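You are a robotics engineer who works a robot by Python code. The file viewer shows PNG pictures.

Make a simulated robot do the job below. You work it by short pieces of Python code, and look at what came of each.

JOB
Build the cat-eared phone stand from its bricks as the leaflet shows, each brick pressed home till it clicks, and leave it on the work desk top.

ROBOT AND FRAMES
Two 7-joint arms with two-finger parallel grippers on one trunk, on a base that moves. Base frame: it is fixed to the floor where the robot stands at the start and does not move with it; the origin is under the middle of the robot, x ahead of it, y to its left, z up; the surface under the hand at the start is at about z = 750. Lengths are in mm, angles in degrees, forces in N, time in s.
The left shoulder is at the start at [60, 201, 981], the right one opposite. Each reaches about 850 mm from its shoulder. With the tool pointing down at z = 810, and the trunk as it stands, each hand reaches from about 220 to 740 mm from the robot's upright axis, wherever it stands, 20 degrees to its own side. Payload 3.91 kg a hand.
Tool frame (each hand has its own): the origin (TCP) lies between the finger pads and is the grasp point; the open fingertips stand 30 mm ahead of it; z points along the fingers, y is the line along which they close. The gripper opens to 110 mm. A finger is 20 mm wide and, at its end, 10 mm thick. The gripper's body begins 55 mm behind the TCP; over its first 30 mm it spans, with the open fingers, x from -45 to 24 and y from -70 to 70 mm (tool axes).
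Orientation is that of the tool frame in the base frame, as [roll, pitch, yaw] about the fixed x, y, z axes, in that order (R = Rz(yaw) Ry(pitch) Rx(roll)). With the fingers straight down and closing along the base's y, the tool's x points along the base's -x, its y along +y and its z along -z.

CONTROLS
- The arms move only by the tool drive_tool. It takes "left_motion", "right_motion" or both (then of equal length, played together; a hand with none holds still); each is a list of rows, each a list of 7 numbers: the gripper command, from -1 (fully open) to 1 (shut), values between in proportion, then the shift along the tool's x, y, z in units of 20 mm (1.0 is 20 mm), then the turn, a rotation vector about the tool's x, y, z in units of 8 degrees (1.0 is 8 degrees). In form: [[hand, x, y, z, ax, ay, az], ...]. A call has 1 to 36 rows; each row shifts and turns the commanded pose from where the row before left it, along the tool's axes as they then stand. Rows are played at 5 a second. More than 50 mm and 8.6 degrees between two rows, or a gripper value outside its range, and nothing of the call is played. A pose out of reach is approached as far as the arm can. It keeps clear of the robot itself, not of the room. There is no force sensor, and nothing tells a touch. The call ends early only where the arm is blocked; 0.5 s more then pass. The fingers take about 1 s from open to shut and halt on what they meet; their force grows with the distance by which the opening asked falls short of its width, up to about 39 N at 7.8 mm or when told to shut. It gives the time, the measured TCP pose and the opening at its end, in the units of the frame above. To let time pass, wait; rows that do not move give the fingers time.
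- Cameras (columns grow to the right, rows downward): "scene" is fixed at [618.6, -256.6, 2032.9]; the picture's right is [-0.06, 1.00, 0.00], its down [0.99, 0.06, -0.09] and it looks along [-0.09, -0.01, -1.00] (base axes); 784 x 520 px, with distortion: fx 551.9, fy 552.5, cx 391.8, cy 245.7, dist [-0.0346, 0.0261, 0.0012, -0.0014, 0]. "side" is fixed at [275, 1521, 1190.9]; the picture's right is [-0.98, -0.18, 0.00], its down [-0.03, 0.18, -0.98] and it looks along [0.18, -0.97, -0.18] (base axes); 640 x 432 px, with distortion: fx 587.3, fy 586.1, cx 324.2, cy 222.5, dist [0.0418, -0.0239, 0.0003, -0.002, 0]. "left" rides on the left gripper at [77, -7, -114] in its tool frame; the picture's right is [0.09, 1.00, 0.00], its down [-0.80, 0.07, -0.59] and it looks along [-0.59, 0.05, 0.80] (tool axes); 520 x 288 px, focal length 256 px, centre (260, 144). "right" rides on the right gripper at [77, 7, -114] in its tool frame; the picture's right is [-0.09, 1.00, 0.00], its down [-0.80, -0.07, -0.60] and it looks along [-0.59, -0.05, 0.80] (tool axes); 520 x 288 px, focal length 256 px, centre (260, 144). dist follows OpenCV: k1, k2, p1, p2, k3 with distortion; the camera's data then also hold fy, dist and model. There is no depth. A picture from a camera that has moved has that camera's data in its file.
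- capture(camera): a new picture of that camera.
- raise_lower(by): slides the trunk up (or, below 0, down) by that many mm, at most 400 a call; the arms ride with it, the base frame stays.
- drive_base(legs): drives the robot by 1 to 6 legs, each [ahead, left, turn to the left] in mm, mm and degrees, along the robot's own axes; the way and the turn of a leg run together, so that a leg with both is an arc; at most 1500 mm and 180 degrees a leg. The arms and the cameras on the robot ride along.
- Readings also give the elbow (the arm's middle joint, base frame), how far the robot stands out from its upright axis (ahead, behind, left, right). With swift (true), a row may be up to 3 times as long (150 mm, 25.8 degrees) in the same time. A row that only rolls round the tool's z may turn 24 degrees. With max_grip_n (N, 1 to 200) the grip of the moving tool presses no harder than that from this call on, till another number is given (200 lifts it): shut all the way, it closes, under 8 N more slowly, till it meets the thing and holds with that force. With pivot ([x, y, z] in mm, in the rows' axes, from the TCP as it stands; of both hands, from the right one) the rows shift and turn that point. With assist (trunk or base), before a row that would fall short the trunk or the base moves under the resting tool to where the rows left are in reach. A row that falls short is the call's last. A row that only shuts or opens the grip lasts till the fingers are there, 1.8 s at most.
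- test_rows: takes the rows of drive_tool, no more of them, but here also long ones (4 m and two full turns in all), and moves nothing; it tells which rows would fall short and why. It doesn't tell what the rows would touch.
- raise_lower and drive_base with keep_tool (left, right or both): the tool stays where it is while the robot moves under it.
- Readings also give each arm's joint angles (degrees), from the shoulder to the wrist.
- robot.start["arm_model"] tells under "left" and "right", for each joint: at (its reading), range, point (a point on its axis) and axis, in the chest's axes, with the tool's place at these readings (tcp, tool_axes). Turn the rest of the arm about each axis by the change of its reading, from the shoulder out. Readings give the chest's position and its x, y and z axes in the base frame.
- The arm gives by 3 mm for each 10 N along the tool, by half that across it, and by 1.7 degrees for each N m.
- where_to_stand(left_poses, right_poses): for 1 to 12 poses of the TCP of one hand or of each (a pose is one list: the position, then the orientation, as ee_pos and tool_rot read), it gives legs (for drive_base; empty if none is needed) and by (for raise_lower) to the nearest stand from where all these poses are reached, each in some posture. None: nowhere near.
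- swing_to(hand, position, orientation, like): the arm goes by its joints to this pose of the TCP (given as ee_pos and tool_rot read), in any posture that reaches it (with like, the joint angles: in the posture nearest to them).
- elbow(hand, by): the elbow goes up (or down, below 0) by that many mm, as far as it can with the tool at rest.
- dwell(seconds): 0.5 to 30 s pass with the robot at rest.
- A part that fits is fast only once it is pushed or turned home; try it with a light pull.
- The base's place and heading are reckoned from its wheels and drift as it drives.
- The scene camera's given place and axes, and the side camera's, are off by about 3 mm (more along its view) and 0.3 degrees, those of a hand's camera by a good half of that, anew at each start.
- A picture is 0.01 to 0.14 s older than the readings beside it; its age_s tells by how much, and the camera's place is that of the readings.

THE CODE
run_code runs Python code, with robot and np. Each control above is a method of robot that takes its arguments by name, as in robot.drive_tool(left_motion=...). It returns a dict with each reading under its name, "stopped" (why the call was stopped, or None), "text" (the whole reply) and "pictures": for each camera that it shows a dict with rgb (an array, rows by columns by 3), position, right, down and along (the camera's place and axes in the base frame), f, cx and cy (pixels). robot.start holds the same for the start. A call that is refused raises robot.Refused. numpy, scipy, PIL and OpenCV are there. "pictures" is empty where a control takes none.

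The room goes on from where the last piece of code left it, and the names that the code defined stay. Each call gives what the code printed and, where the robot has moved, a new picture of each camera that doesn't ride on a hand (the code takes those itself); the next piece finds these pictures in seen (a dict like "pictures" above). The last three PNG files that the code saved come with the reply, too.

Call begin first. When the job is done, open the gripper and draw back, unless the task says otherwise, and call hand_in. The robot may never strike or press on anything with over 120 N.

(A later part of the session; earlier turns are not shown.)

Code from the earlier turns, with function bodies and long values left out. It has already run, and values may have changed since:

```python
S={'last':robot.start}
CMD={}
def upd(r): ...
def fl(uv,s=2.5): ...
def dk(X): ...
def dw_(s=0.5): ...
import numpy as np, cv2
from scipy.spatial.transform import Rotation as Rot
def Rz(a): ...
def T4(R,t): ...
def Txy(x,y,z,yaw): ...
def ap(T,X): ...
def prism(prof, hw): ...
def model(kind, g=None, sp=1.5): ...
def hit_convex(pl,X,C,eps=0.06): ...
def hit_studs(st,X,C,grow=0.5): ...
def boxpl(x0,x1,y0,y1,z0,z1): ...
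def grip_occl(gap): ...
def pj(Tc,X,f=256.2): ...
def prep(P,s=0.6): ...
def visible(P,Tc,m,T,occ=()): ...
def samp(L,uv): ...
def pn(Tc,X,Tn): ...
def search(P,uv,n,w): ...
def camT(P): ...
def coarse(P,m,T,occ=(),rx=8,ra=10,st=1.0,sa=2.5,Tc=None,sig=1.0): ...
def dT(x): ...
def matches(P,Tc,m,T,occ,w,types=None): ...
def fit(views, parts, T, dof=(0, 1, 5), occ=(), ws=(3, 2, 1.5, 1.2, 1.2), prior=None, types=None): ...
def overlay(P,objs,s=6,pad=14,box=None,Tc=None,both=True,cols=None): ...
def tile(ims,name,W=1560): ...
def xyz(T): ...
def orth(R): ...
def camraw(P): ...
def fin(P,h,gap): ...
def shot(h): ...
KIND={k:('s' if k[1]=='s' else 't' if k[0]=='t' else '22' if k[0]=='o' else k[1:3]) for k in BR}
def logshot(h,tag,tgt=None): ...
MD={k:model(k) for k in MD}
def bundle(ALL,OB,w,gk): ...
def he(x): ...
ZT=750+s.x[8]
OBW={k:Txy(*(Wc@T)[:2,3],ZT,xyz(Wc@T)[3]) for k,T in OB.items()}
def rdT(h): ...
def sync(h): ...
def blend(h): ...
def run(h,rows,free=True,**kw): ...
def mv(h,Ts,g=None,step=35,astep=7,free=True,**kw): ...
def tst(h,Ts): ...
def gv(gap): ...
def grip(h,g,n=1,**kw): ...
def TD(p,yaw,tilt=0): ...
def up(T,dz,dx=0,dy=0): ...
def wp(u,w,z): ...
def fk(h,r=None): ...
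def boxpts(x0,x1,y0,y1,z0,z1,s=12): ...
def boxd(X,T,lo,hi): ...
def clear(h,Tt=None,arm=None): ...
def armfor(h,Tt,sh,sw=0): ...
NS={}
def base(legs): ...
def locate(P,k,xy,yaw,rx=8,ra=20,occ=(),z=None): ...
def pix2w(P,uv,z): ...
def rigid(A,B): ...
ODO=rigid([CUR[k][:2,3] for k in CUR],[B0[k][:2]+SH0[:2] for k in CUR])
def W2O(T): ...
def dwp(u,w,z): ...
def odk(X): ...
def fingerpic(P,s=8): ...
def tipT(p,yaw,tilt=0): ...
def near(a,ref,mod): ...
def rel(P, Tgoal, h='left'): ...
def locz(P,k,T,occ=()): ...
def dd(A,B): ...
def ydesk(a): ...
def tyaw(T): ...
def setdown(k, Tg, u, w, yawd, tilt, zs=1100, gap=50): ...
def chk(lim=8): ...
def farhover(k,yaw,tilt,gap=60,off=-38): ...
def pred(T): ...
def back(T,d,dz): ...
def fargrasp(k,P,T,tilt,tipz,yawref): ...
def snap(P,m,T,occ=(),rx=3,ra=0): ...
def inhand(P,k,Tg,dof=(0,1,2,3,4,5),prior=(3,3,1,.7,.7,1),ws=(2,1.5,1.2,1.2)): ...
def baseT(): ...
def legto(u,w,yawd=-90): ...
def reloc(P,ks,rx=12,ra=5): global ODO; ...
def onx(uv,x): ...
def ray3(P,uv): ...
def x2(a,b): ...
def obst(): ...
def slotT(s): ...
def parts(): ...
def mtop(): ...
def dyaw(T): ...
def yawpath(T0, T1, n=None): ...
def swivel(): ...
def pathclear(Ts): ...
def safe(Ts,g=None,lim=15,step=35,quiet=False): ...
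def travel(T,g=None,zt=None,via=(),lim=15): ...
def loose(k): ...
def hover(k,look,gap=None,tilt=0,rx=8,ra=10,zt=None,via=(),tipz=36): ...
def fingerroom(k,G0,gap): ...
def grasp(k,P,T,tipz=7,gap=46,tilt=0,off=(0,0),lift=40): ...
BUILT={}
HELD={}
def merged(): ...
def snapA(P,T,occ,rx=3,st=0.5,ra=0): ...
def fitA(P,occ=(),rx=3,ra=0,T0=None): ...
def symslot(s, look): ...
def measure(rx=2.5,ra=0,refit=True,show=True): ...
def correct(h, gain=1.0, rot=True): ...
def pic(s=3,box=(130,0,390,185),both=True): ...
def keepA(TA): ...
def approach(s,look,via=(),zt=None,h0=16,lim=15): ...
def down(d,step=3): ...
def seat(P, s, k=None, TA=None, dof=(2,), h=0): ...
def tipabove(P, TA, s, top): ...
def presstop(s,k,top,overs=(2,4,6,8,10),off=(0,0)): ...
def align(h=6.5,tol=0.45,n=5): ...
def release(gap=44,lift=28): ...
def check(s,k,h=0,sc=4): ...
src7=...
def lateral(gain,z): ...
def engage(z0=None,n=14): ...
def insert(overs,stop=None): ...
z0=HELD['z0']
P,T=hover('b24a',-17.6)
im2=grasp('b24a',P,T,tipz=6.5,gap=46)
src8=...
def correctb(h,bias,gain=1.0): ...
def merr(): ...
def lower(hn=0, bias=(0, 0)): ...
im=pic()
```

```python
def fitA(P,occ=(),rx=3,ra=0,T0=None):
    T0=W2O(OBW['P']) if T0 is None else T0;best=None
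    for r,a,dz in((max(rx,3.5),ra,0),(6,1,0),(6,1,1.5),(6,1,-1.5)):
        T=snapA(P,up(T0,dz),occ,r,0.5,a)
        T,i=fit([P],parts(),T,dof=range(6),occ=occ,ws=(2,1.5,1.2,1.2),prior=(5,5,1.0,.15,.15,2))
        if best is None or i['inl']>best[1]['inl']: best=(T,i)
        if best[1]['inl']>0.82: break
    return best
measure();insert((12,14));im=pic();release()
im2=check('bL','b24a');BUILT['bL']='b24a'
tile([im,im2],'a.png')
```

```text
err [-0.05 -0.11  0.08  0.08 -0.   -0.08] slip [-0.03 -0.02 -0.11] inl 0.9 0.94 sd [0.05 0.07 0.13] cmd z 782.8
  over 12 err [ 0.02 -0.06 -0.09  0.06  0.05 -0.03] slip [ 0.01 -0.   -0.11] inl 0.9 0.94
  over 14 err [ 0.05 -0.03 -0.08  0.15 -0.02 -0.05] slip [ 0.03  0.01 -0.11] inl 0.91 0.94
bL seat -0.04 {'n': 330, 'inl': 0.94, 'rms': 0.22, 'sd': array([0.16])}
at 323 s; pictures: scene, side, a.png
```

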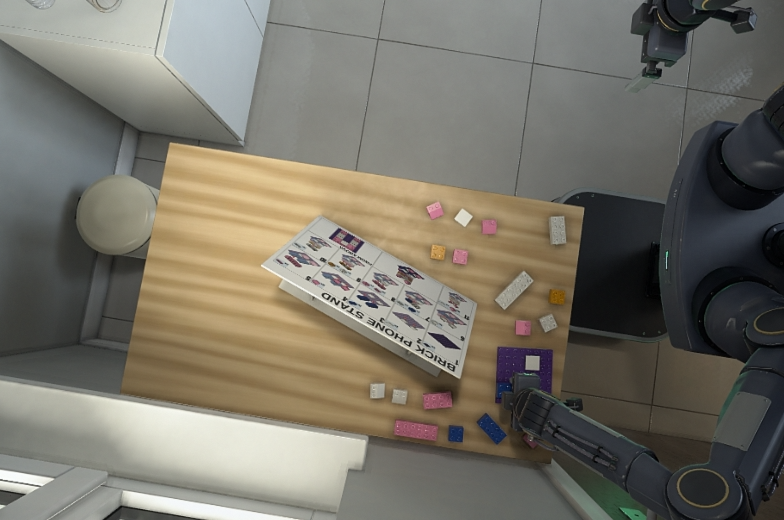

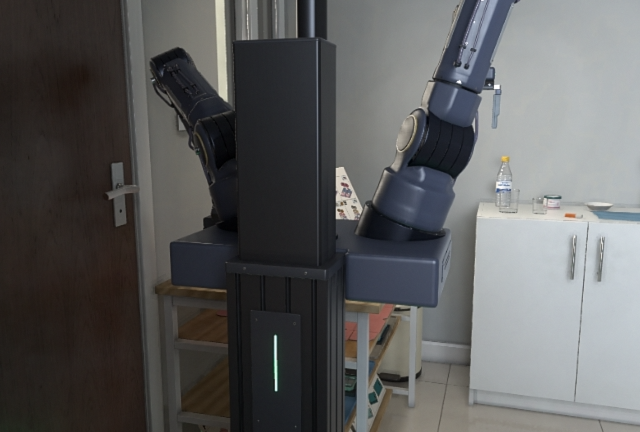

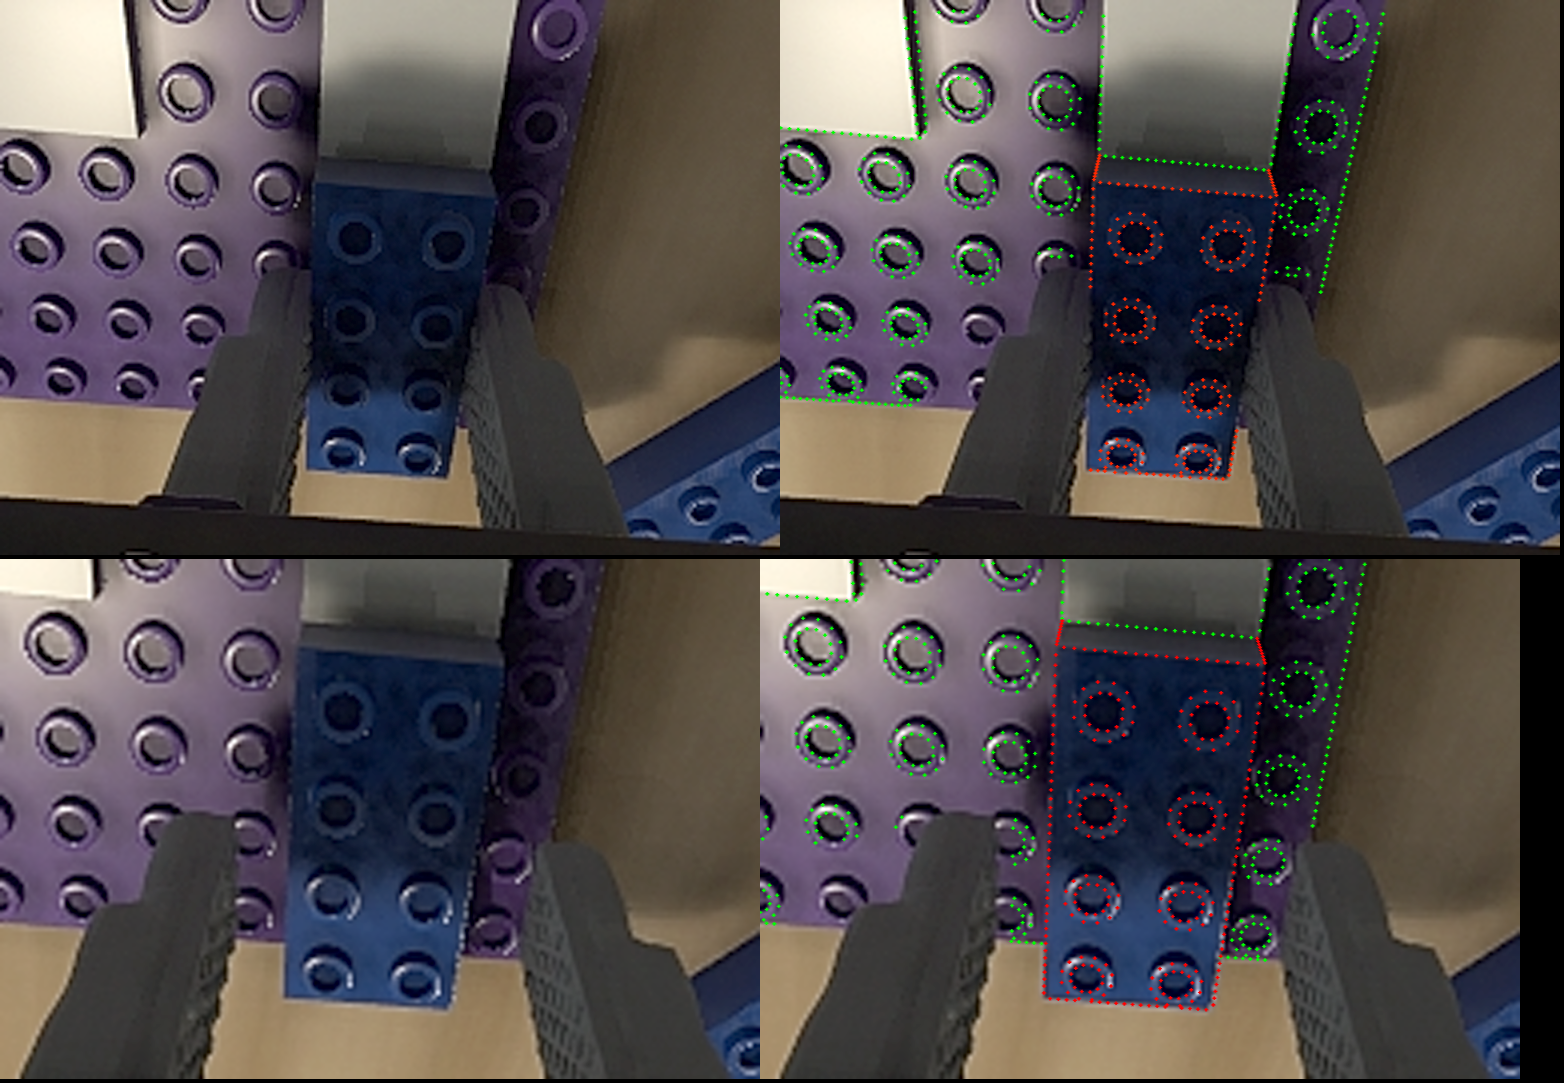

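```python
sh,sw=swivel();print(sh,odk(sh),sw,odk(fk('left')[1]))
def opts(k,looks,tilts,sws=(0,-20,-35),sh=None):
    sh=fk('left')[0] if sh is None else sh;b=W2O(OBW[k])[:3,3]
    for lk in looks:
        for tl in tilts:
            T=tipT([b[0],b[1],ZT+6],ydesk(lk),tl);o=[]
            for s in sws:
                a=armfor('left',T,sh,s);o.append(None if a is None else {k:v for k,v in clear('left',T,a).items() if v[1]<70 and k not in('foot',)})
            print(k,lk,tl,'d',int(np.linalg.norm(ap(T,[0,0,-205])-sh)),o)
opts('b24b',[-38.2,51.8],[0,15,25],sws=(0,sw))
opts('ps4',[-36,54],[0,15,25],sws=(0,sw))
opts('b22',[3],[12,20],sws=(0,sw));opts('p26',[0],[12,20],sws=(0,sw));opts('p24',[-77,13],[0,12],sws=(0,sw))
```

```text
[ 662.41  431.88 1139.92] [ 259.25 -239.67] -26 [486.96 -40.98]
b24b -38.2 0 d 498 [{'wall': ('tool', 10)}, {'wall': ('tool', 10)}]
b24b -38.2 15 d 446 [{'wall': ('tool', 28)}, {'wall': ('tool', 28)}]
b24b -38.2 25 d 418 [{'wall': ('tool', 40)}, {'wall': ('upper', 36)}]
b24b 51.8 0 d 498 [{'wall': ('tool', 5)}, {'wall': ('tool', 5)}]
b24b 51.8 15 d 520 [{'leaf': ('tool', 67), 'strut': ('tool', 68), 'wall': ('tool', 19)}, {'leaf': ('tool', 67), 'strut': ('tool', 68), 'wall': ('tool', 19)}]
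b24b 51.8 25 d 540 [{'leaf': ('fore', 37), 'strut': ('tool', 47), 'wall': ('tool', 28)}, {'leaf': ('fore', 39), 'strut': ('tool', 47), 'wall': ('tool', 28)}]
ps4 -36 0 d 432 [{'wall': ('tool', 3)}, {'wall': ('upper', 1), 'handle': ('fore', 55)}]
ps4 -36 15 d 380 [{'wall': ('tool', 22)}, {'wall': ('upper', 2), 'handle': ('fore', 41)}]
ps4 -36 25 d 353 [{'wall': ('tool', 34)}, {'wall': ('upper', 1), 'handle': ('fore', 38)}]
ps4 54 0 d 432 [{'wall': ('tool', 0)}, {'wall': ('tool', 0), 'handle': ('fore', 55)}]
ps4 54 15 d 449 [{'wall': ('tool', 9)}, {'wall': ('tool', 9)}]
ps4 54 25 d 466 [{'wall': ('tool', 18)}, {'wall': ('tool', 18)}]
b22 3 12 d 553 [{'leaf': ('tool', 53), 'strut': ('tool', 54), 'wall': ('tool', 16)}, {'leaf': ('tool', 53), 'strut': ('tool', 54), 'wall': ('tool', 16), 'switch': ('fore', 67)}]
b22 3 20 d 543 [{'leaf': ('fore', 35), 'strut': ('tool', 40), 'wall': ('tool', 29)}, {'leaf': ('fore', 38), 'strut': ('tool', 40), 'wall': ('tool', 29)}]
p26 0 12 d 631 [{'leaf': ('fore', 32), 'strut': ('tool', 45), 'sill': ('tool', 39), 'wall': ('tool', 12)}, {'leaf': ('fore', 40), 'strut': ('tool', 45), 'sill': ('tool', 39), 'wall': ('tool', 12)}]
p26 0 20 d 621 [{'leaf': ('fore', 5), 'strut': ('tool', 26), 'sill': ('tool', 41), 'wall': ('tool', 25)}, {'leaf': ('fore', 14), 'strut': ('tool', 26), 'sill': ('tool', 41), 'wall': ('tool', 25)}]
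p24 -77 0 d 586 [{'leaf': ('fore', 25), 'strut': ('tool', 58), 'wall': ('tool', 47)}, {'leaf': ('fore', 32), 'strut': ('tool', 58), 'wall': ('tool', 47)}]
p24 -77 12 d 542 [{'leaf': ('fore', 35), 'strut': ('tool', 58), 'wall': ('tool', 51)}, {'leaf': ('fore', 36), 'strut': ('tool', 58), 'wall': ('tool', 51)}]
p24 13 0 d 586 [{'leaf': ('tool', 18), 'strut': ('tool', 8), 'wall': ('tool', 61)}, {'leaf': ('tool', 18), 'strut': ('tool', 8), 'wall': ('tool', 61)}]
p24 13 12 d 581 [{'leaf': ('fore', -20), 'strut': ('tool', 0)}, {'leaf': ('fore', -13), 'strut': ('tool', 0)}]
at 323 s; pictures: none, as the robot has not moved
```

```python
src9=r'''
def stage(k,u,w,look,gap=46,via=(),zt=None,lim=15):
    Tg=HELD['Tg'];Th=HELD['Th'];Rb=Rz(ydesk(look)-tyaw(np.linalg.inv(Tg)))
    Tb=T4(Rb,dwp(u,w,ZT));T=Tb@np.linalg.inv(Tg);T[:3,3]+=Tb[:3,3]-(T@Th)[:3,3]
    old=OBW[k];OBW[k]=ODO@Tb;m=MD[KIND[k]];hi=m['ed'].reshape(-1,3).max(0);X=ap(Tb,boxpts(-hi[0],hi[0],-hi[1],hi[1],1,5,4));d={}
    for j,Tj in OBW.items():
        if j==k or j in BUILT.values(): continue
        h2=MD[KIND[j]]['ed'].reshape(-1,3).max(0);v=boxd(X,W2O(Tj),[-h2[0],-h2[1],0],h2).min()
        if v<25: d[j]=round(float(v),1)
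    fr=fingerroom(k,T,gap);print('room',d,'fingers',fr);assert all(v>6 for v in d.values()) and all(v>3 for v in fr.values())
    travel(up(T,32),None,zt,via,lim)
    mv('left',up(T,6),step=13);mv('left',up(T,-0.6),step=3,free=False);grip('left',gv(gap));mv('left',up(T,34),step=17)
    P=shot('left');T,i=locate(P,k,Tb[:2,3],xyz(Tb)[3],rx=4,ra=5);print(k,'set down',odk(T[:3,3]),i);OBW[k]=ODO@T
    return P,T
'''
exec(src9)
P,T=hover('b24b',-38.2,gap=84,tilt=18,tipz=40)
im=grasp('b24b',P,T,tipz=7,gap=76,tilt=18);print(clear('left'))
P,T=stage('b24b',125,150,0,gap=78,via=[tipT(dwp(330,100,ZT+85),ydesk(-20),18)])
tile([im,overlay(P,[(MD['24'],T)],s=4,pad=22,both=False)],'a.png')
```

```text
path {'wall': ('tool', 32)} now {'wall': ('tool', 32)} q [20.6, 51.9, -21.7, 98.6, -58.9, 6.2, 77.1]
b24b seen [1.94 1.71 0.   0.01] {'n': 359, 'inl': 0.91, 'rms': 0.24, 'sd': array([0.08, 0.08, 0.22]), 's': np.float64(0.51)}
finger room {}
b24b gap 62.5 62.5 in hand [-0.04  1.11  0.39  0.1   0.05  0.06] {'n': 316, 'inl': 0.95, 'rms': 0.19, 'sd': array([0.14, 0.29, 0.25, 0.31, 0.36, 0.38])}
{'wall': ('tool', 30)}
room {'ps2': 23.1} fingers {'ps2': 14.7}
path {'wall': ('tool', 30)} now {} q [-37.9, 75.1, -22.9, 90.6, -18.9, 36.0, 135.2]
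b24b set down [122.14 150.23] {'n': 360, 'inl': 0.9, 'rms': 0.22, 'sd': array([0.07, 0.07, 0.22]), 's': np.float64(0.57)}
at 339 s; pictures: scene, side, a.png
```

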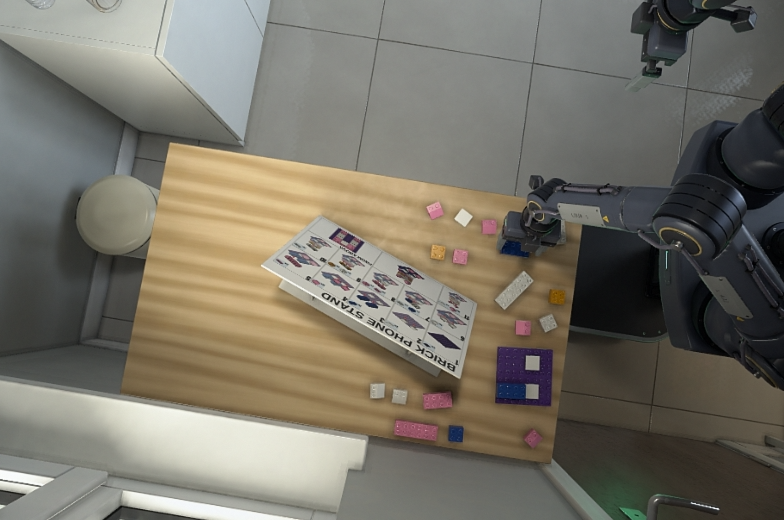

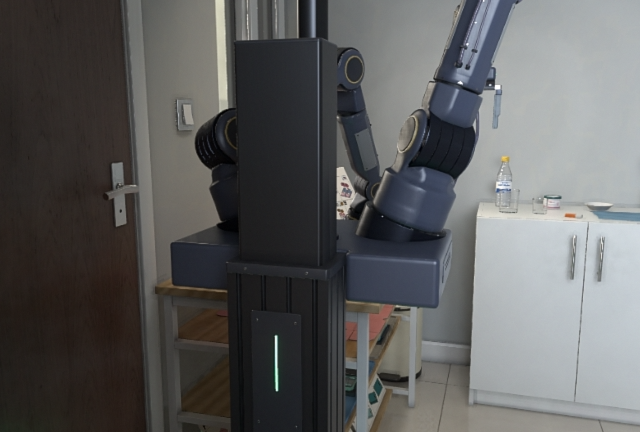

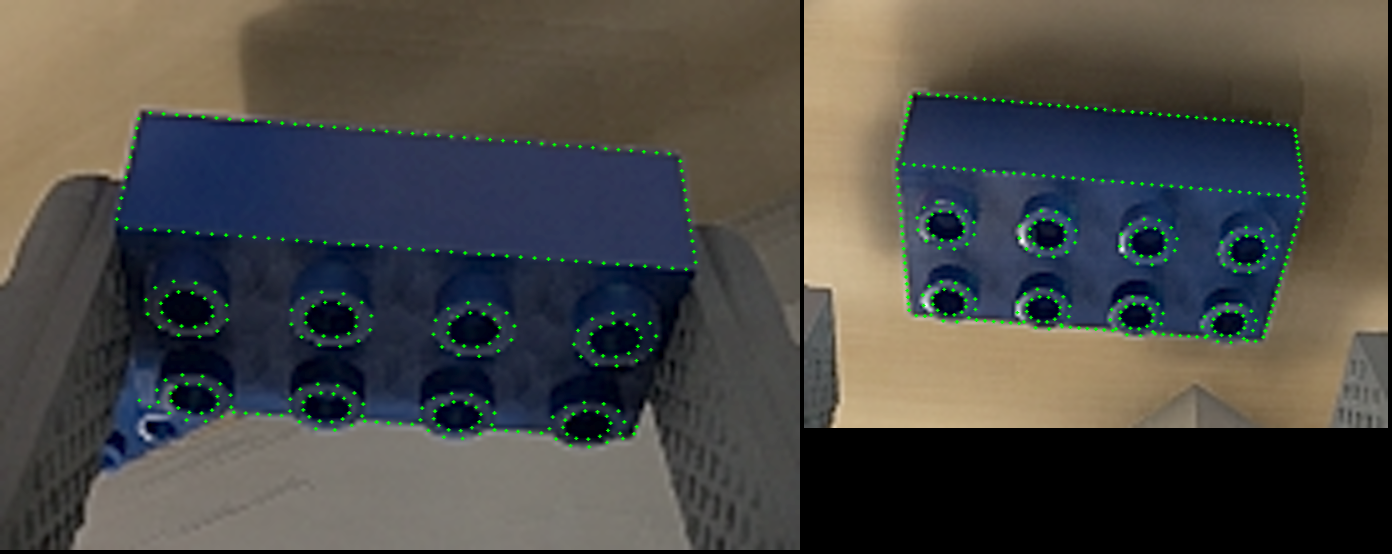

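```python
def put(s,look,hn=0,bias=(0,0),overs=(0,3,6,9,12,14),via=(),zt=None,gap=44,lim=15):
    k=HELD['k'];approach(s,look,via=via,zt=zt,h0=max(14,hn+9),lim=lim);lower(hn,bias);engage();log=insert(overs)
    im=pic()
    if abs(log[-1])>0.6: tile([im],'a.png');raise RuntimeError('not seated?')
    release(gap);im2=check(s,k);BUILT[s]=k;return [im,im2]
P,T=hover('b24b',-90)
im=grasp('b24b',P,T,tipz=6.5,gap=46)
ims=put('bR',-84,6.4,(0,1.0))
tile(ims,'a.png')
```

```text
path {} now {} q [-11.0, 65.5, 2.1, 98.0, -48.4, 29.4, 57.0]
b24b seen [ 2.18 -0.25  0.    0.05] {'n': 355, 'inl': 0.93, 'rms': 0.21, 'sd': array([0.07, 0.06, 0.17]), 's': np.float64(0.56)}
finger room {}
b24b gap 30.4 30.4 in hand [ 0.5   0.15 -0.05  0.28 -0.13 -0.17] {'n': 302, 'inl': 0.95, 'rms': 0.19, 'sd': array([0.22, 0.18, 0.31, 0.46, 0.29, 0.19])}
path {} now {} q [24.2, 52.2, 0.6, 103.9, -51.8, 24.1, 29.4]
err [-0.61  1.24 14.84 -0.21  0.29 -0.43] slip [ 0.1  -0.04  0.1 ] inl 0.93 0.92 sd [0.06 0.07 0.14] cmd z 807.9
err [ 1.43 -1.08  9.14 -0.23  0.37  0.15] slip [0.14 0.   0.16] inl 0.9 0.92 sd [0.06 0.07 0.14] cmd z 802.0
err [ 1.47 -0.92  8.92 -0.19  0.38  0.15] slip [0.14 0.   0.16] inl 0.92 0.93 sd [0.06 0.07 0.14] cmd z 801.7
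err [ 1.11  0.22  9.27 -0.27  0.42  0.14] slip [ 0.14 -0.01  0.17] inl 0.91 0.93 sd [0.06 0.07 0.14] cmd z 801.7
err [ 0.85  0.05  5.15 -0.27  0.41  0.14] slip [0.14 0.   0.17] inl 0.93 0.93 sd [0.06 0.06 0.13] cmd z 798.3
err [ 0.02  0.39  6.11 -0.19  0.07 -0.16] slip [ 0.06 -0.01  0.11] inl 0.92 0.93 sd [0.06 0.07 0.13] cmd z 798.9
  h 3.9 err [-0.08 -0.52  4.04 -0.19  0.14 -0.11] inl 0.93 0.93
  h 3.9 err [-0.32 -0.48  3.8  -0.19  0.14 -0.08] inl 0.93 0.94
  over 0 err [ 0.07 -0.05  3.1  -0.18  0.13  0.04] slip [0.12 0.01 0.15] inl 0.93 0.94
  over 3 err [ 0.04 -0.05  3.   -0.12  0.11  0.03] slip [ 0.14 -0.    0.19] inl 0.94 0.93
  over 6 err [ 0.05 -0.06  2.65 -0.08  0.12  0.05] slip [0.14 0.   0.18] inl 0.93 0.94
  over 9 err [ 0.07 -0.03 -0.21 -0.12  0.16  0.07] slip [0.12 0.01 0.17] inl 0.93 0.93
  over 12 err [ 0.08 -0.03 -0.24 -0.1   0.15  0.07] slip [0.11 0.   0.15] inl 0.93 0.92
  over 14 err [ 0.08 -0.03 -0.22 -0.11  0.12  0.07] slip [0.11 0.   0.17] inl 0.93 0.94
bR seat 0.11 {'n': 330, 'inl': 0.95, 'rms': 0.22, 'sd': array([0.16])}
at 360 s; pictures: scene, side, a.png
```

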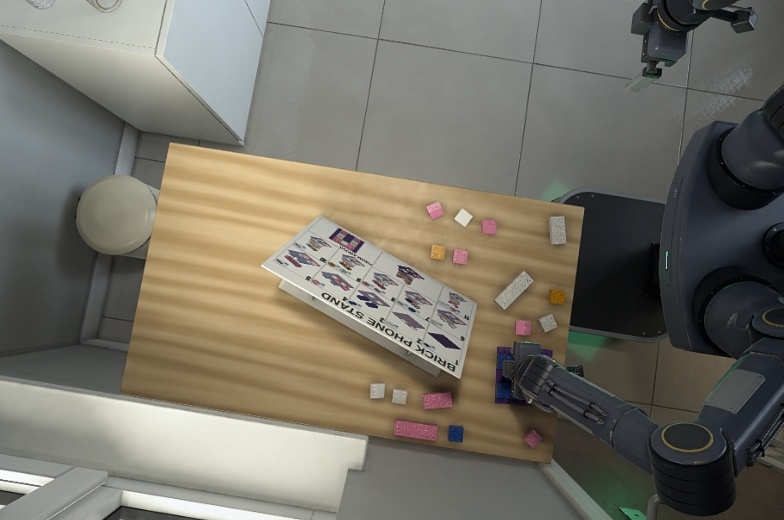

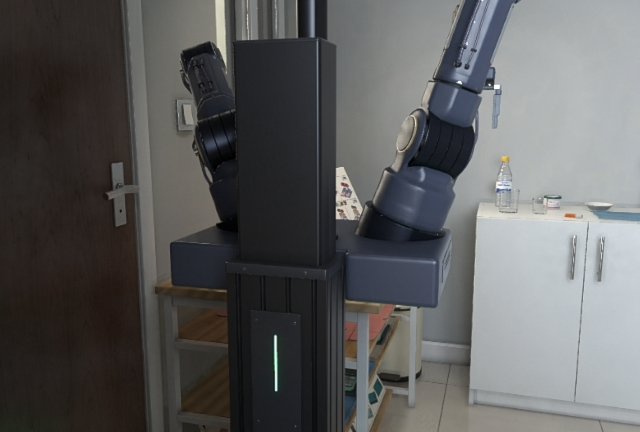

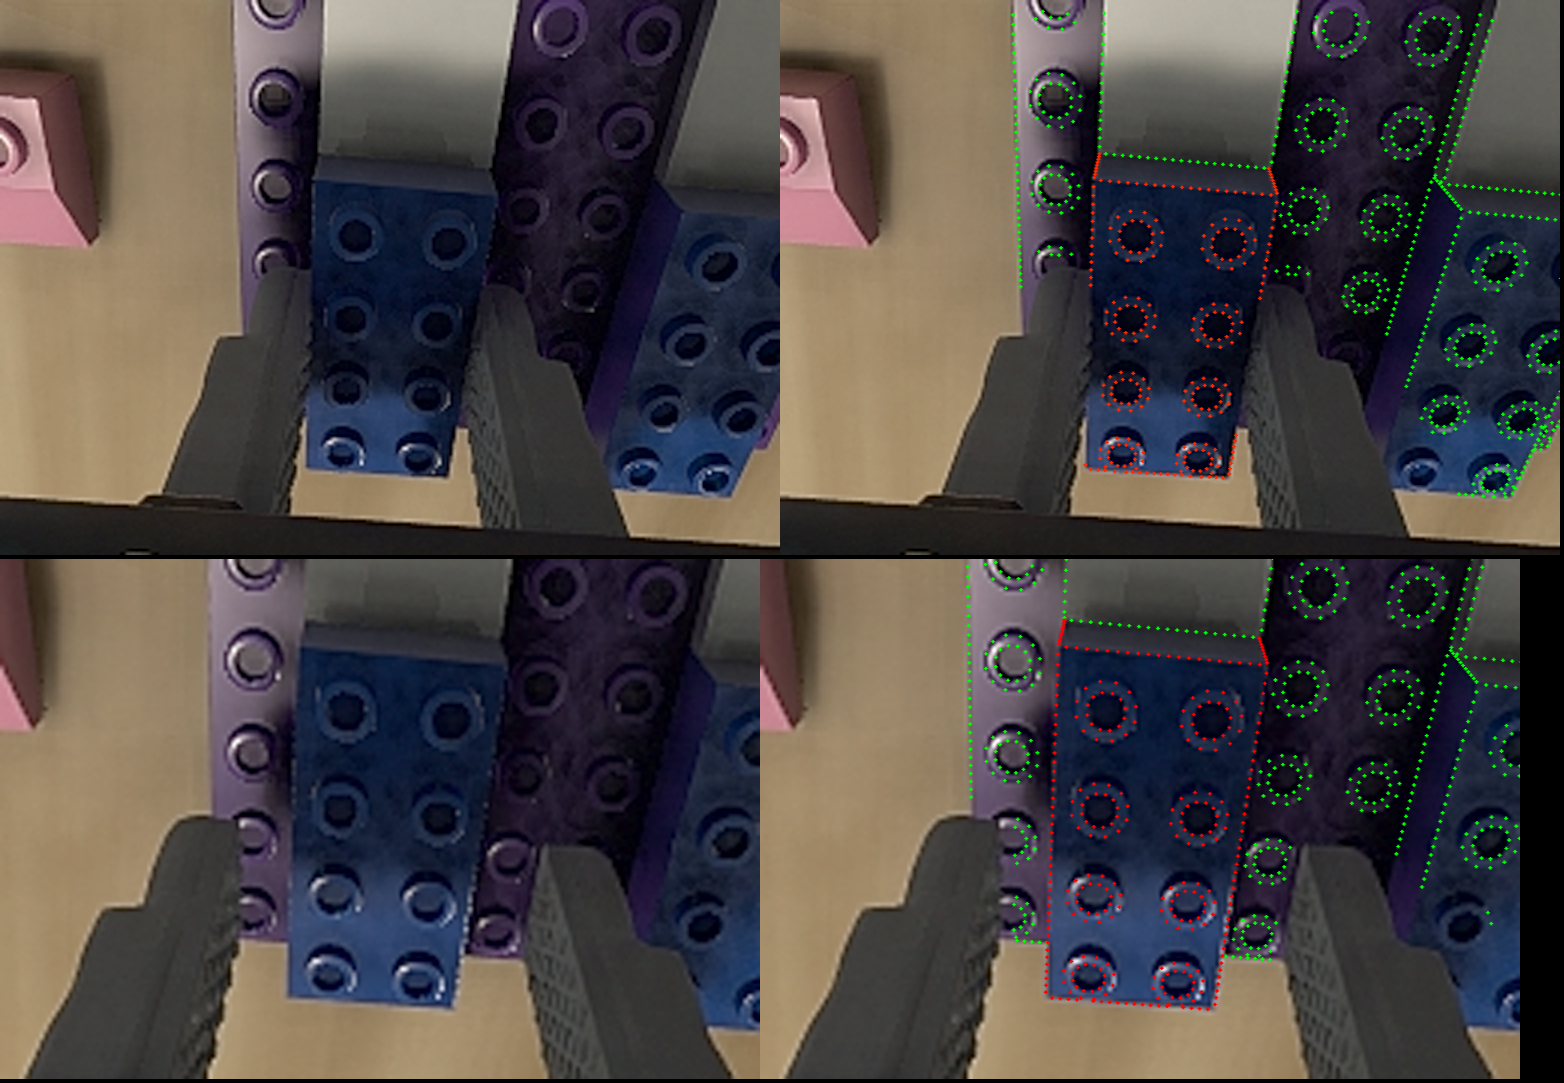

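```python
P,T=hover('ps2',-169)
im=grasp('ps2',P,T,tipz=6.5,gap=46)
ims=put('sL',-84,6.4,(0,-1.0),overs=(0,3,6,9,12))
tile([im]+ims[1:],'a.png')
```

```text
path {'leaf': ('tool', 42)} now {} q [-1.7, 75.3, 21.6, 78.4, -59.5, 49.3, -22.1]
ps2 seen [-1.15  0.49  0.    0.33] {'n': 174, 'inl': 0.92, 'rms': 0.22, 'sd': array([0.1 , 0.1 , 0.49]), 's': np.float64(0.42)}
finger room {'t1': 12.8}
ps2 gap 30.2 30.2 in hand [ 1.36  0.13  0.05  0.07 -0.13  0.16] {'n': 134, 'inl': 0.89, 'rms': 0.24, 'sd': array([0.36, 0.23, 0.58, 0.64, 0.58, 0.56])}
Traceback (most recent call last):
  File "code51", line 4, in <module>
    ims=put('sL',-84,6.4,(0,-1.0),overs=(0,3,6,9,12))
  File "code50", line 3, in put
    k=HELD['k'];approach(s,look,via=via,zt=zt,h0=max(14,hn+9),lim=lim);lower(hn,bias);engage();log=insert(overs)
                ~~~~~~~~^^^^^^^^^^^^^^^^^^^^^^^^^^^^^^^^^^^^^^^^^^^^^^
RuntimeError: path too near {'leaf': ('tool', 69), 'wall': ('upper', -9), 'handle': ('fore', 72)}
at 369 s; pictures: scene, side
```

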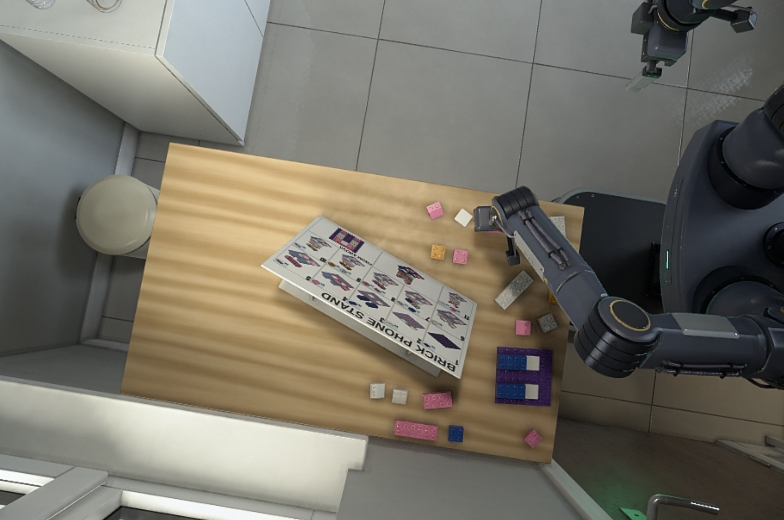

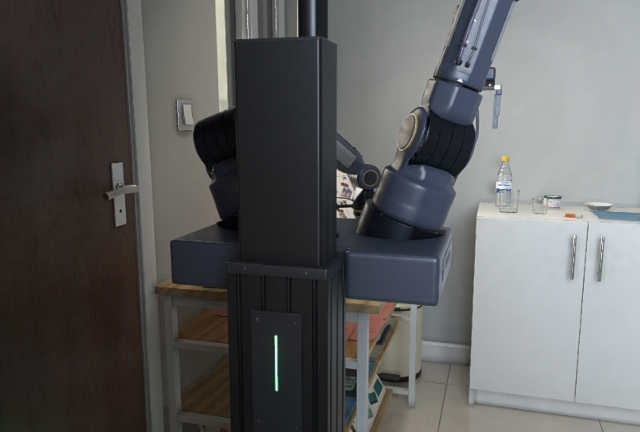

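```python
src10=r'''
def toolclear(Ts):
    T0=CMD['left'];o={};far=np.array([0,0,5000.])
    for T1 in Ts:
        for T in yawpath(T0,T1,max(2,int(np.linalg.norm(T1[:3,3]-T0[:3,3])/25),int(abs(dyaw(T1)-dyaw(T0))/12))):
            wr=ap(T,[0,0,-205])
            for k,v in clear('left',T,(wr,wr,wr)).items():
                v=(v[0],v[1]+14) if v[0]=='upper' else v
                if k not in o or v[1]<o[k][1]: o[k]=v
        T0=T1
    return o
def safe(Ts,g=None,lim=15,step=35,quiet=False):
    W=[];T0=CMD['left']
    for T in Ts:
        d=np.linalg.norm(T[:3,3]-T0[:3,3]);da=abs(dyaw(T)-dyaw(T0))
        if d<0.5 and np.abs(T[:3,:3]-T0[:3,:3]).max()<1e-3: continue
        W+=yawpath(T0,T,int(max(1,np.ceil(d/110),np.ceil(da/45))));T0=T
    c=toolclear(W)
    if any(v[1]<lim for v in c.values()): raise RuntimeError(f'tool path too near {c}')
    t=tst('left',W)
    if t!='every row is in reach': raise RuntimeError(t)
    worst={}
    for T in W:
        c=pathclear([T]);arm=[v[1] for k,v in c.items() if v[0] in('upper','fore') and k in('wall','handle','switch')]
        if arm and min(arm)<35:
            upd(robot.elbow(hand='left',by=80));c2=pathclear([T]);print('  elbow raised',min(arm),{k:v for k,v in c2.items() if v[1]<60});c=c2
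        if any(v[1]<lim for v in c.values()): raise RuntimeError(f'path too near {c}')
        mv('left',T,g=g,step=step,free=False)
        for k,v in clear('left').items():
            if k not in worst or v[1]<worst[k][1]: worst[k]=v
    dw_();blend('left')
    if not quiet: print('met',{k:v for k,v in worst.items() if v[1]<60},'q',S['last']['left_joint angles'])
'''
exec(src10)
ims=put('sL',-84,6.4,(0,-1.0),overs=(0,3,6,9,12))
tile([im]+ims[1:],'a.png')
```

```text
met {} q [32.1, 46.2, -6.9, 114.6, -57.6, 13.1, 24.4]
err [-0.57  2.84 14.77 -0.    0.06 -0.18] slip [ 0.17 -0.06  0.16] inl 0.93 0.92 sd [0.09 0.11 0.18] cmd z 807.8
err [-0.93 -0.42  8.85 -0.09  0.09  0.34] slip [ 0.21 -0.03  0.2 ] inl 0.93 0.92 sd [0.09 0.11 0.19] cmd z 802.0
err [-1.   -0.06  6.43 -0.04  0.14 -0.04] slip [ 0.2  -0.03  0.19] inl 0.94 0.9 sd [0.1  0.11 0.2 ] cmd z 798.9
err [-0.2  -0.2   5.39 -0.    0.22 -0.11] slip [ 0.21 -0.03  0.2 ] inl 0.92 0.92 sd [0.1  0.11 0.2 ] cmd z 798.3
  h 3.9 err [-0.   -0.    3.41 -0.12  0.09 -0.05] inl 0.93 0.9
  over 0 err [ 0.06  0.04  2.72  0.06  0.08 -0.07] slip [ 0.18 -0.08  0.18] inl 0.96 0.93
  over 3 err [ 0.08  0.03  0.2   0.16  0.09 -0.07] slip [ 0.18 -0.08  0.17] inl 0.96 0.9
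  over 6 err [ 0.08  0.02 -0.32  0.13  0.13 -0.05] slip [ 0.18 -0.09  0.18] inl 0.95 0.9
  over 9 err [ 0.1   0.   -0.35  0.09  0.14 -0.04] slip [ 0.18 -0.08  0.18] inl 0.95 0.91
  over 12 err [ 0.17  0.07 -0.48  0.1   0.09 -0.05] slip [ 0.15 -0.11  0.18] inl 0.95 0.88
sL seat -0.06 {'n': 174, 'inl': 0.95, 'rms': 0.2, 'sd': array([0.19])}
at 385 s; pictures: scene, side, a.png
```

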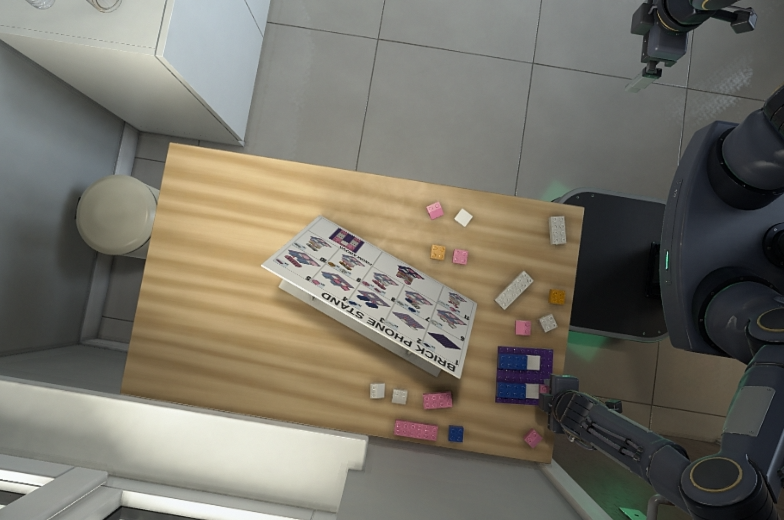

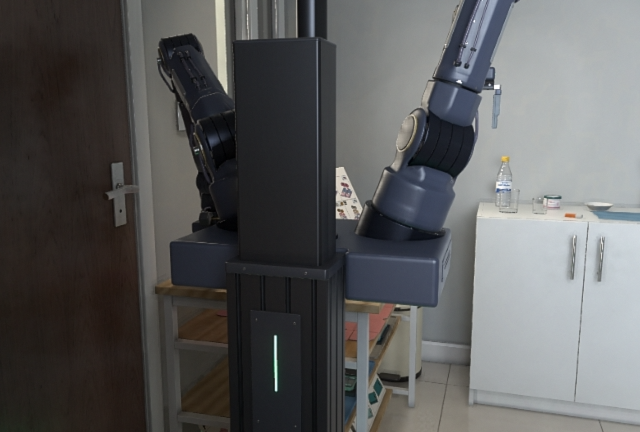

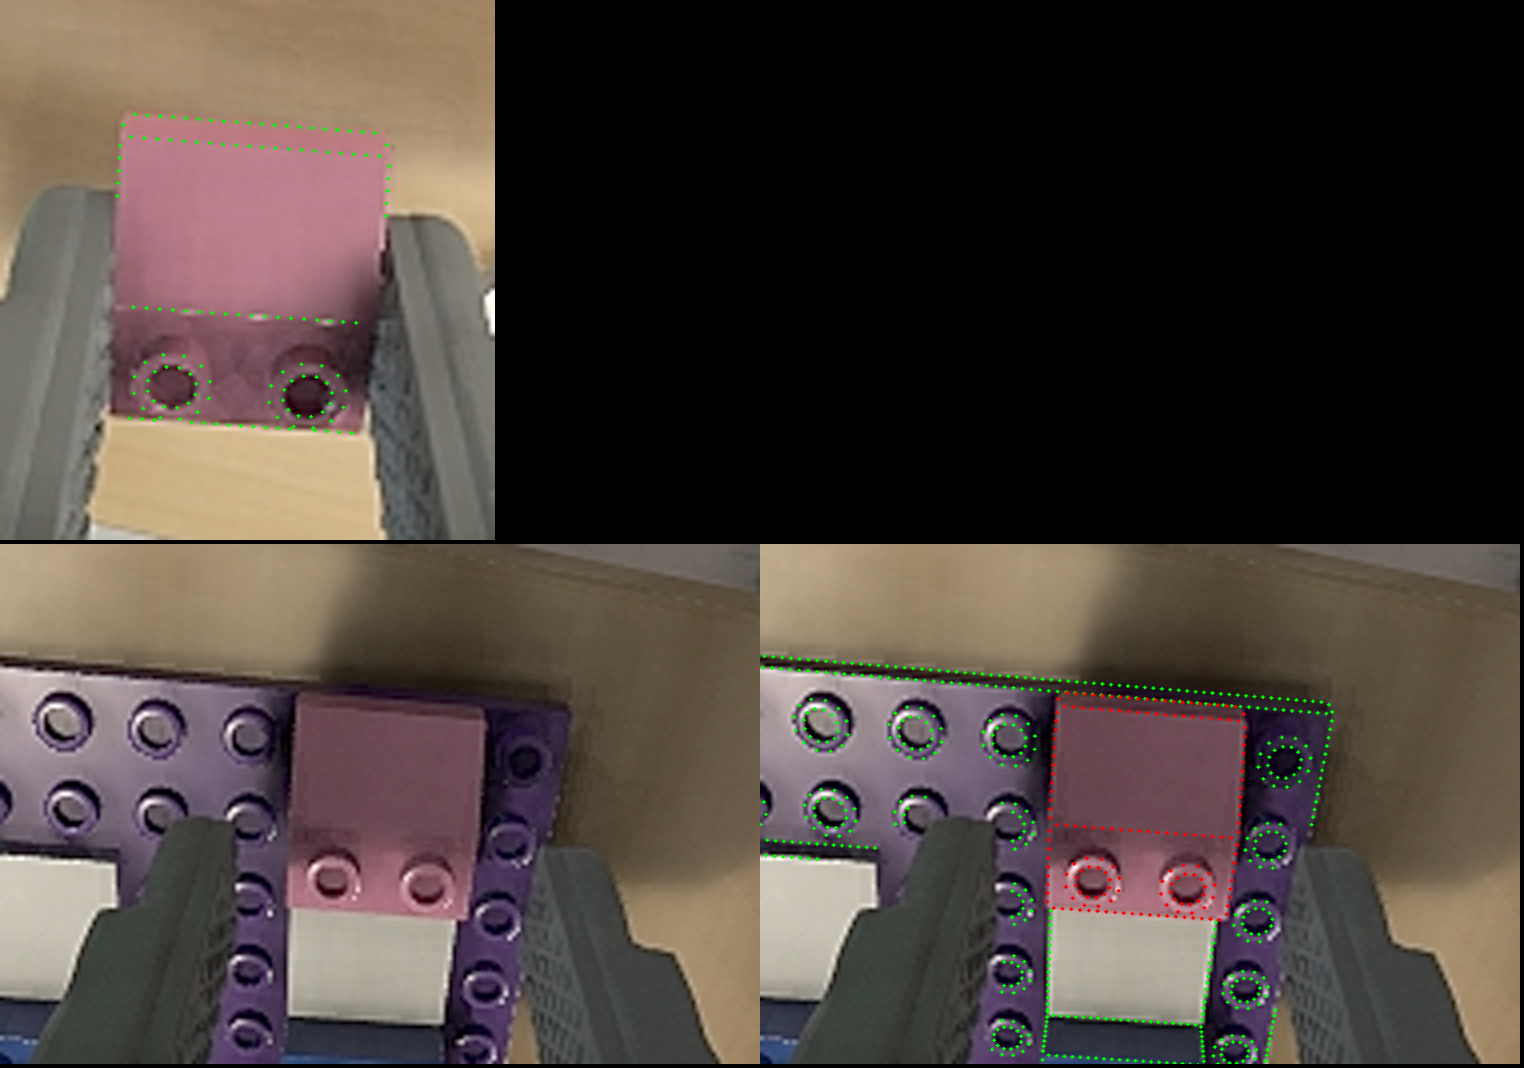

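```python
def relocA():
    # drift from the build itself (it stays where it is while the base moves)
    global ODO
    P=shot('left');T0=W2O(OBW['P']);T=snapA(P,T0,(),rx=9,st=0.75,ra=1);T,i=fit([P],parts(),T,dof=range(6),ws=(2,1.5,1.2,1.2),prior=(5,5,1.0,.15,.15,2))
    x=xyz(T);print('shift',x-xyz(T0),i['inl']);assert i['inl']>0.78
    ODO=OBW['P']@np.linalg.inv(Txy(x[0],x[1],ZT,x[3]));print('base',odk(baseT()[:3,3]),xyz(ODO@baseT())[3]);return P
def lookA(z=None):
    T=W2O(OBW['P']);travel(TD(ap(T,[0,10,0])*[1,1,0]+[0,0,z or mtop()+90],xyz(T)[3]+90),gv(100))
lookA();P=shot('left');TA,i=fitA(P);keepA(TA);print(odk(TA[:3,3]),xyz(ODO@TA)[3]-180+5.5,i)
base([legto(0,-296)])
lookA();relocA()
P,T=hover('ps1',-155,ra=20,via=[TD(dwp(200,130,870),ydesk(-110))])
tile([overlay(P,[(MD['s'],T)],s=3,box=[0,0,520,200],both=False)],'a.png')
```

```text
met {} q [31.0, 40.1, 5.9, 110.0, -48.2, 29.4, 20.8]
[407.05  86.68] 5.086641812316969 {'n': 1818, 'inl': 0.88, 'rms': 0.22, 'sd': array([0.04, 0.08, 0.17, 0.11, 0.1 , 0.05])}
stopped None [406.7, 508.7, -93.5] desk [  -5.23 -306.35] [449.0, 287.0, 465.0, 372.0]
met {} q [40.0, 39.8, 8.8, 104.4, -44.4, 32.4, 8.5]
shift [ 0.96 -0.82  1.8   0.05] 0.89
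base [  -1.22 -301.91] -95.56864696825151
OFF TARGET [-3.77  2.02  2.61] [ 0.    0.3  -0.23]
met {} q [-1.6, 89.5, 22.9, 35.1, -48.5, 66.2, -32.4]
ps1 seen [-0.57  4.46  0.    2.39] {'n': 174, 'inl': 0.93, 'rms': 0.21, 'sd': array([0.09, 0.1 , 0.45]), 's': np.float64(0.42)}
at 397 s; pictures: scene, side, a.png
```

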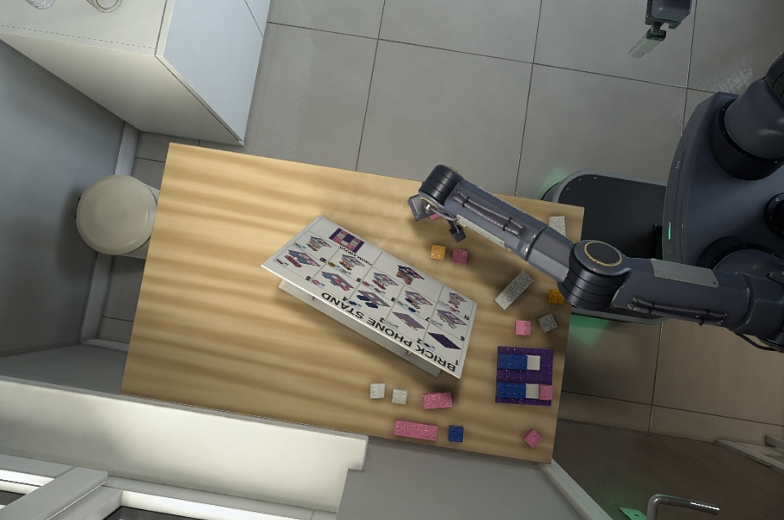

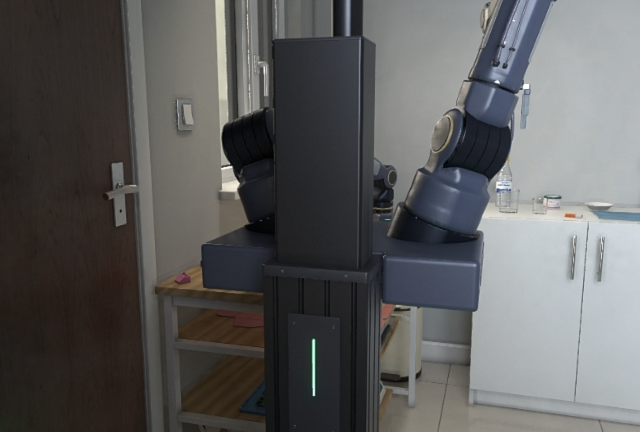

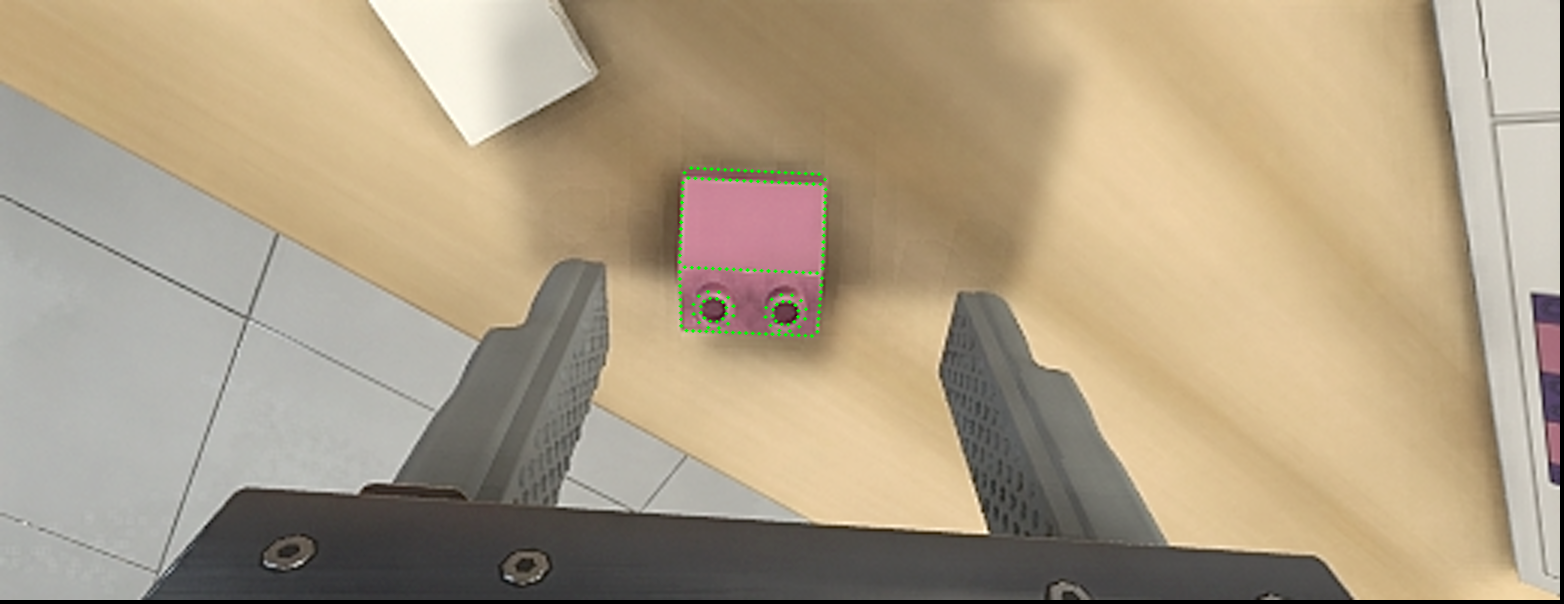

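```python
src11=r'''
def blend(h):
    NS[h]+=1;E=np.linalg.inv(CMD[h])@rdT(h);g=max(1/NS[h],0.2)
    rv=Rot.from_matrix(E[:3,:3]).as_rotvec();n=np.linalg.norm(E[:3,3])
    if n>3: print('off target',E[:3,3],np.degrees(rv));g=max(g,0.6)
    if n>9 or np.degrees(np.linalg.norm(rv))>1.2: raise RuntimeError('far off target')
    CMD[h]=CMD[h]@T4(Rot.from_rotvec(rv*g).as_matrix(),E[:3,3]*g)
def grasp(k,P,T,tipz=7,gap=46,tilt=0,off=(0,0),lift=40):
    m=MD[KIND[k]]
    def goal(P,T):
        yaw=near(xyz(T)[3],tyaw(CMD['left']),90);c=T[:3,3]+Rz(yaw)@[off[0],off[1],0];G0=tipT([c[0],c[1],T[2,3]+tipz],yaw,tilt)
        Gt=G0.copy();Gt[:3,3]+=CMD['left'][:3,3]-P['Tt'][:3,3];Gt[2,3]=0.5*Gt[2,3]+0.5*(G0[2,3]-T[2,3]+ZT);return G0,Gt
    T,i=locz(P,k,T);G0,Gt=goal(P,T);fr=fingerroom(k,G0,gap);print('finger room',fr);assert all(v>1.5 for v in fr.values())
    mv('left',[up(Gt,min(22,CMD['left'][2,3]-Gt[2,3])),up(Gt,6)],g=gv(gap),step=12)
    P=shot('left');T=snap(P,m,Txy(T[0,3],T[1,3],ZT,xyz(T)[3]),rx=4,ra=1);T,i=fit([P],[(m,np.eye(4))],T,ws=(2,1.5,1.2,1.2));T,i=locz(P,k,T)
    G0,Gt=goal(P,T);Tg=np.linalg.inv(G0)@T
    mv('left',Gt,step=5);grip('left',1);gp=S['last']['left_finger_gap']
    mv('left',up(CMD['left'],lift),step=15);Pc=shot('left')
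    Th,i=inhand(Pc,k,Tg);print(k,'gap',gp,S['last']['left_finger_gap'],'in hand',dd(Tg,Th),i)
    HELD.update(k=k,Tg=Tg,Th=Th,P=Pc)
    return overlay(Pc,[(m,Pc['Tt']@Th)],s=5,pad=22,both=False)
'''
exec(src11)
print(CMD['left'][:3,3],rdT('left')[:3,3],P['Tt'][:3,3],xyz(locz(P,'ps1',T)[0]))
sync('left');mv('left',up(CMD['left'],3));mv('left',up(CMD['left'],-3))
P=shot('left');T,i=locate(P,'ps1',T[:2,3],xyz(T)[3],rx=4,ra=2.5)
im=grasp('ps1',P,T,tipz=6.5,gap=46)
ims=put('sR',-84,6.4,(0,-1.0),overs=(0,3,6,9,12),via=[TD(dwp(200,130,870),ydesk(-110))])
tile([im]+ims[1:],'a.png')
```

```text
[ 433.33 -145.59  815.61] [ 430.9 -149.1  813. ] [ 432.12 -149.04  813.23] [ 432.85 -141.08  749.86   29.46]
finger room {}
ps1 gap 30.5 30.5 in hand [-0.09  0.14 -0.43  0.03 -0.1  -0.02] {'n': 131, 'inl': 0.95, 'rms': 0.21, 'sd': array([0.33, 0.24, 0.55, 0.64, 0.58, 0.54])}
met {} q [32.2, 46.4, -5.3, 114.2, -58.1, 14.6, 25.8]
err [ 0.39  1.6  15.26 -0.15  0.3  -0.1 ] slip [-0.01 -0.01 -0.03] inl 0.91 0.86 sd [0.11 0.11 0.2 ] cmd z 808.3
err [-1.76  0.3   8.66 -0.15  0.29 -0.05] slip [ 0.02  0.02 -0.01] inl 0.9 0.91 sd [0.11 0.11 0.21] cmd z 801.9
err [-1.84 -0.59  8.95 -0.18  0.27 -0.07] slip [ 0.02  0.   -0.01] inl 0.91 0.92 sd [0.12 0.11 0.22] cmd z 802.2
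err [-0.92  0.85  9.58 -0.19  0.41 -0.08] slip [ 0.03  0.   -0.  ] inl 0.92 0.92 sd [0.11 0.11 0.21] cmd z 802.1
err [-0.74  0.16  8.8  -0.14  0.29 -0.02] slip [ 0.02  0.   -0.01] inl 0.89 0.92 sd [0.11 0.11 0.21] cmd z 801.4
err [-0.86 -0.86  4.98 -0.18  0.32 -0.08] slip [ 0.02 -0.   -0.01] inl 0.89 0.96 sd [0.12 0.12 0.21] cmd z 798.4
err [-0.66  1.05  5.54 -0.22  0.32 -0.11] slip [ 0.02 -0.    0.  ] inl 0.91 0.95 sd [0.12 0.11 0.21] cmd z 799.2
  h 3.9 err [-0.46  0.23  4.68 -0.15  0.28 -0.07] inl 0.91 0.95
  h 3.9 err [-0.02  0.4   4.98 -0.17  0.32 -0.09] inl 0.9 0.92
  h 2.4 err [-0.28 -0.01  3.67 -0.12  0.36 -0.13] inl 0.91 0.95
  over 0 err [-0.36 -0.09  3.32 -0.05 -0.11 -0.16] slip [0.01 0.01 0.  ] inl 0.91 0.94
  over 3 err [-0.26  0.03  1.08 -0.05 -0.05 -0.18] slip [-0.   -0.   -0.02] inl 0.89 0.95
  over 6 err [-0.25  0.03  0.26  0.03  0.05 -0.19] slip [ 0.01  0.01 -0.02] inl 0.9 0.95
  over 9 err [-0.24  0.03  0.26  0.03  0.03 -0.18] slip [ 0.01  0.   -0.02] inl 0.9 0.97
  over 12 err [-0.22  0.05  0.22  0.07 -0.03 -0.15] slip [ 0.   -0.01 -0.01] inl 0.91 0.92
off target [ 3.02  1.47 -0.27] [ 0.06 -0.1   0.18]
sR seat 0.02 {'n': 174, 'inl': 0.99, 'rms': 0.21, 'sd': array([0.19])}
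at 421 s; pictures: scene, side, a.png
```

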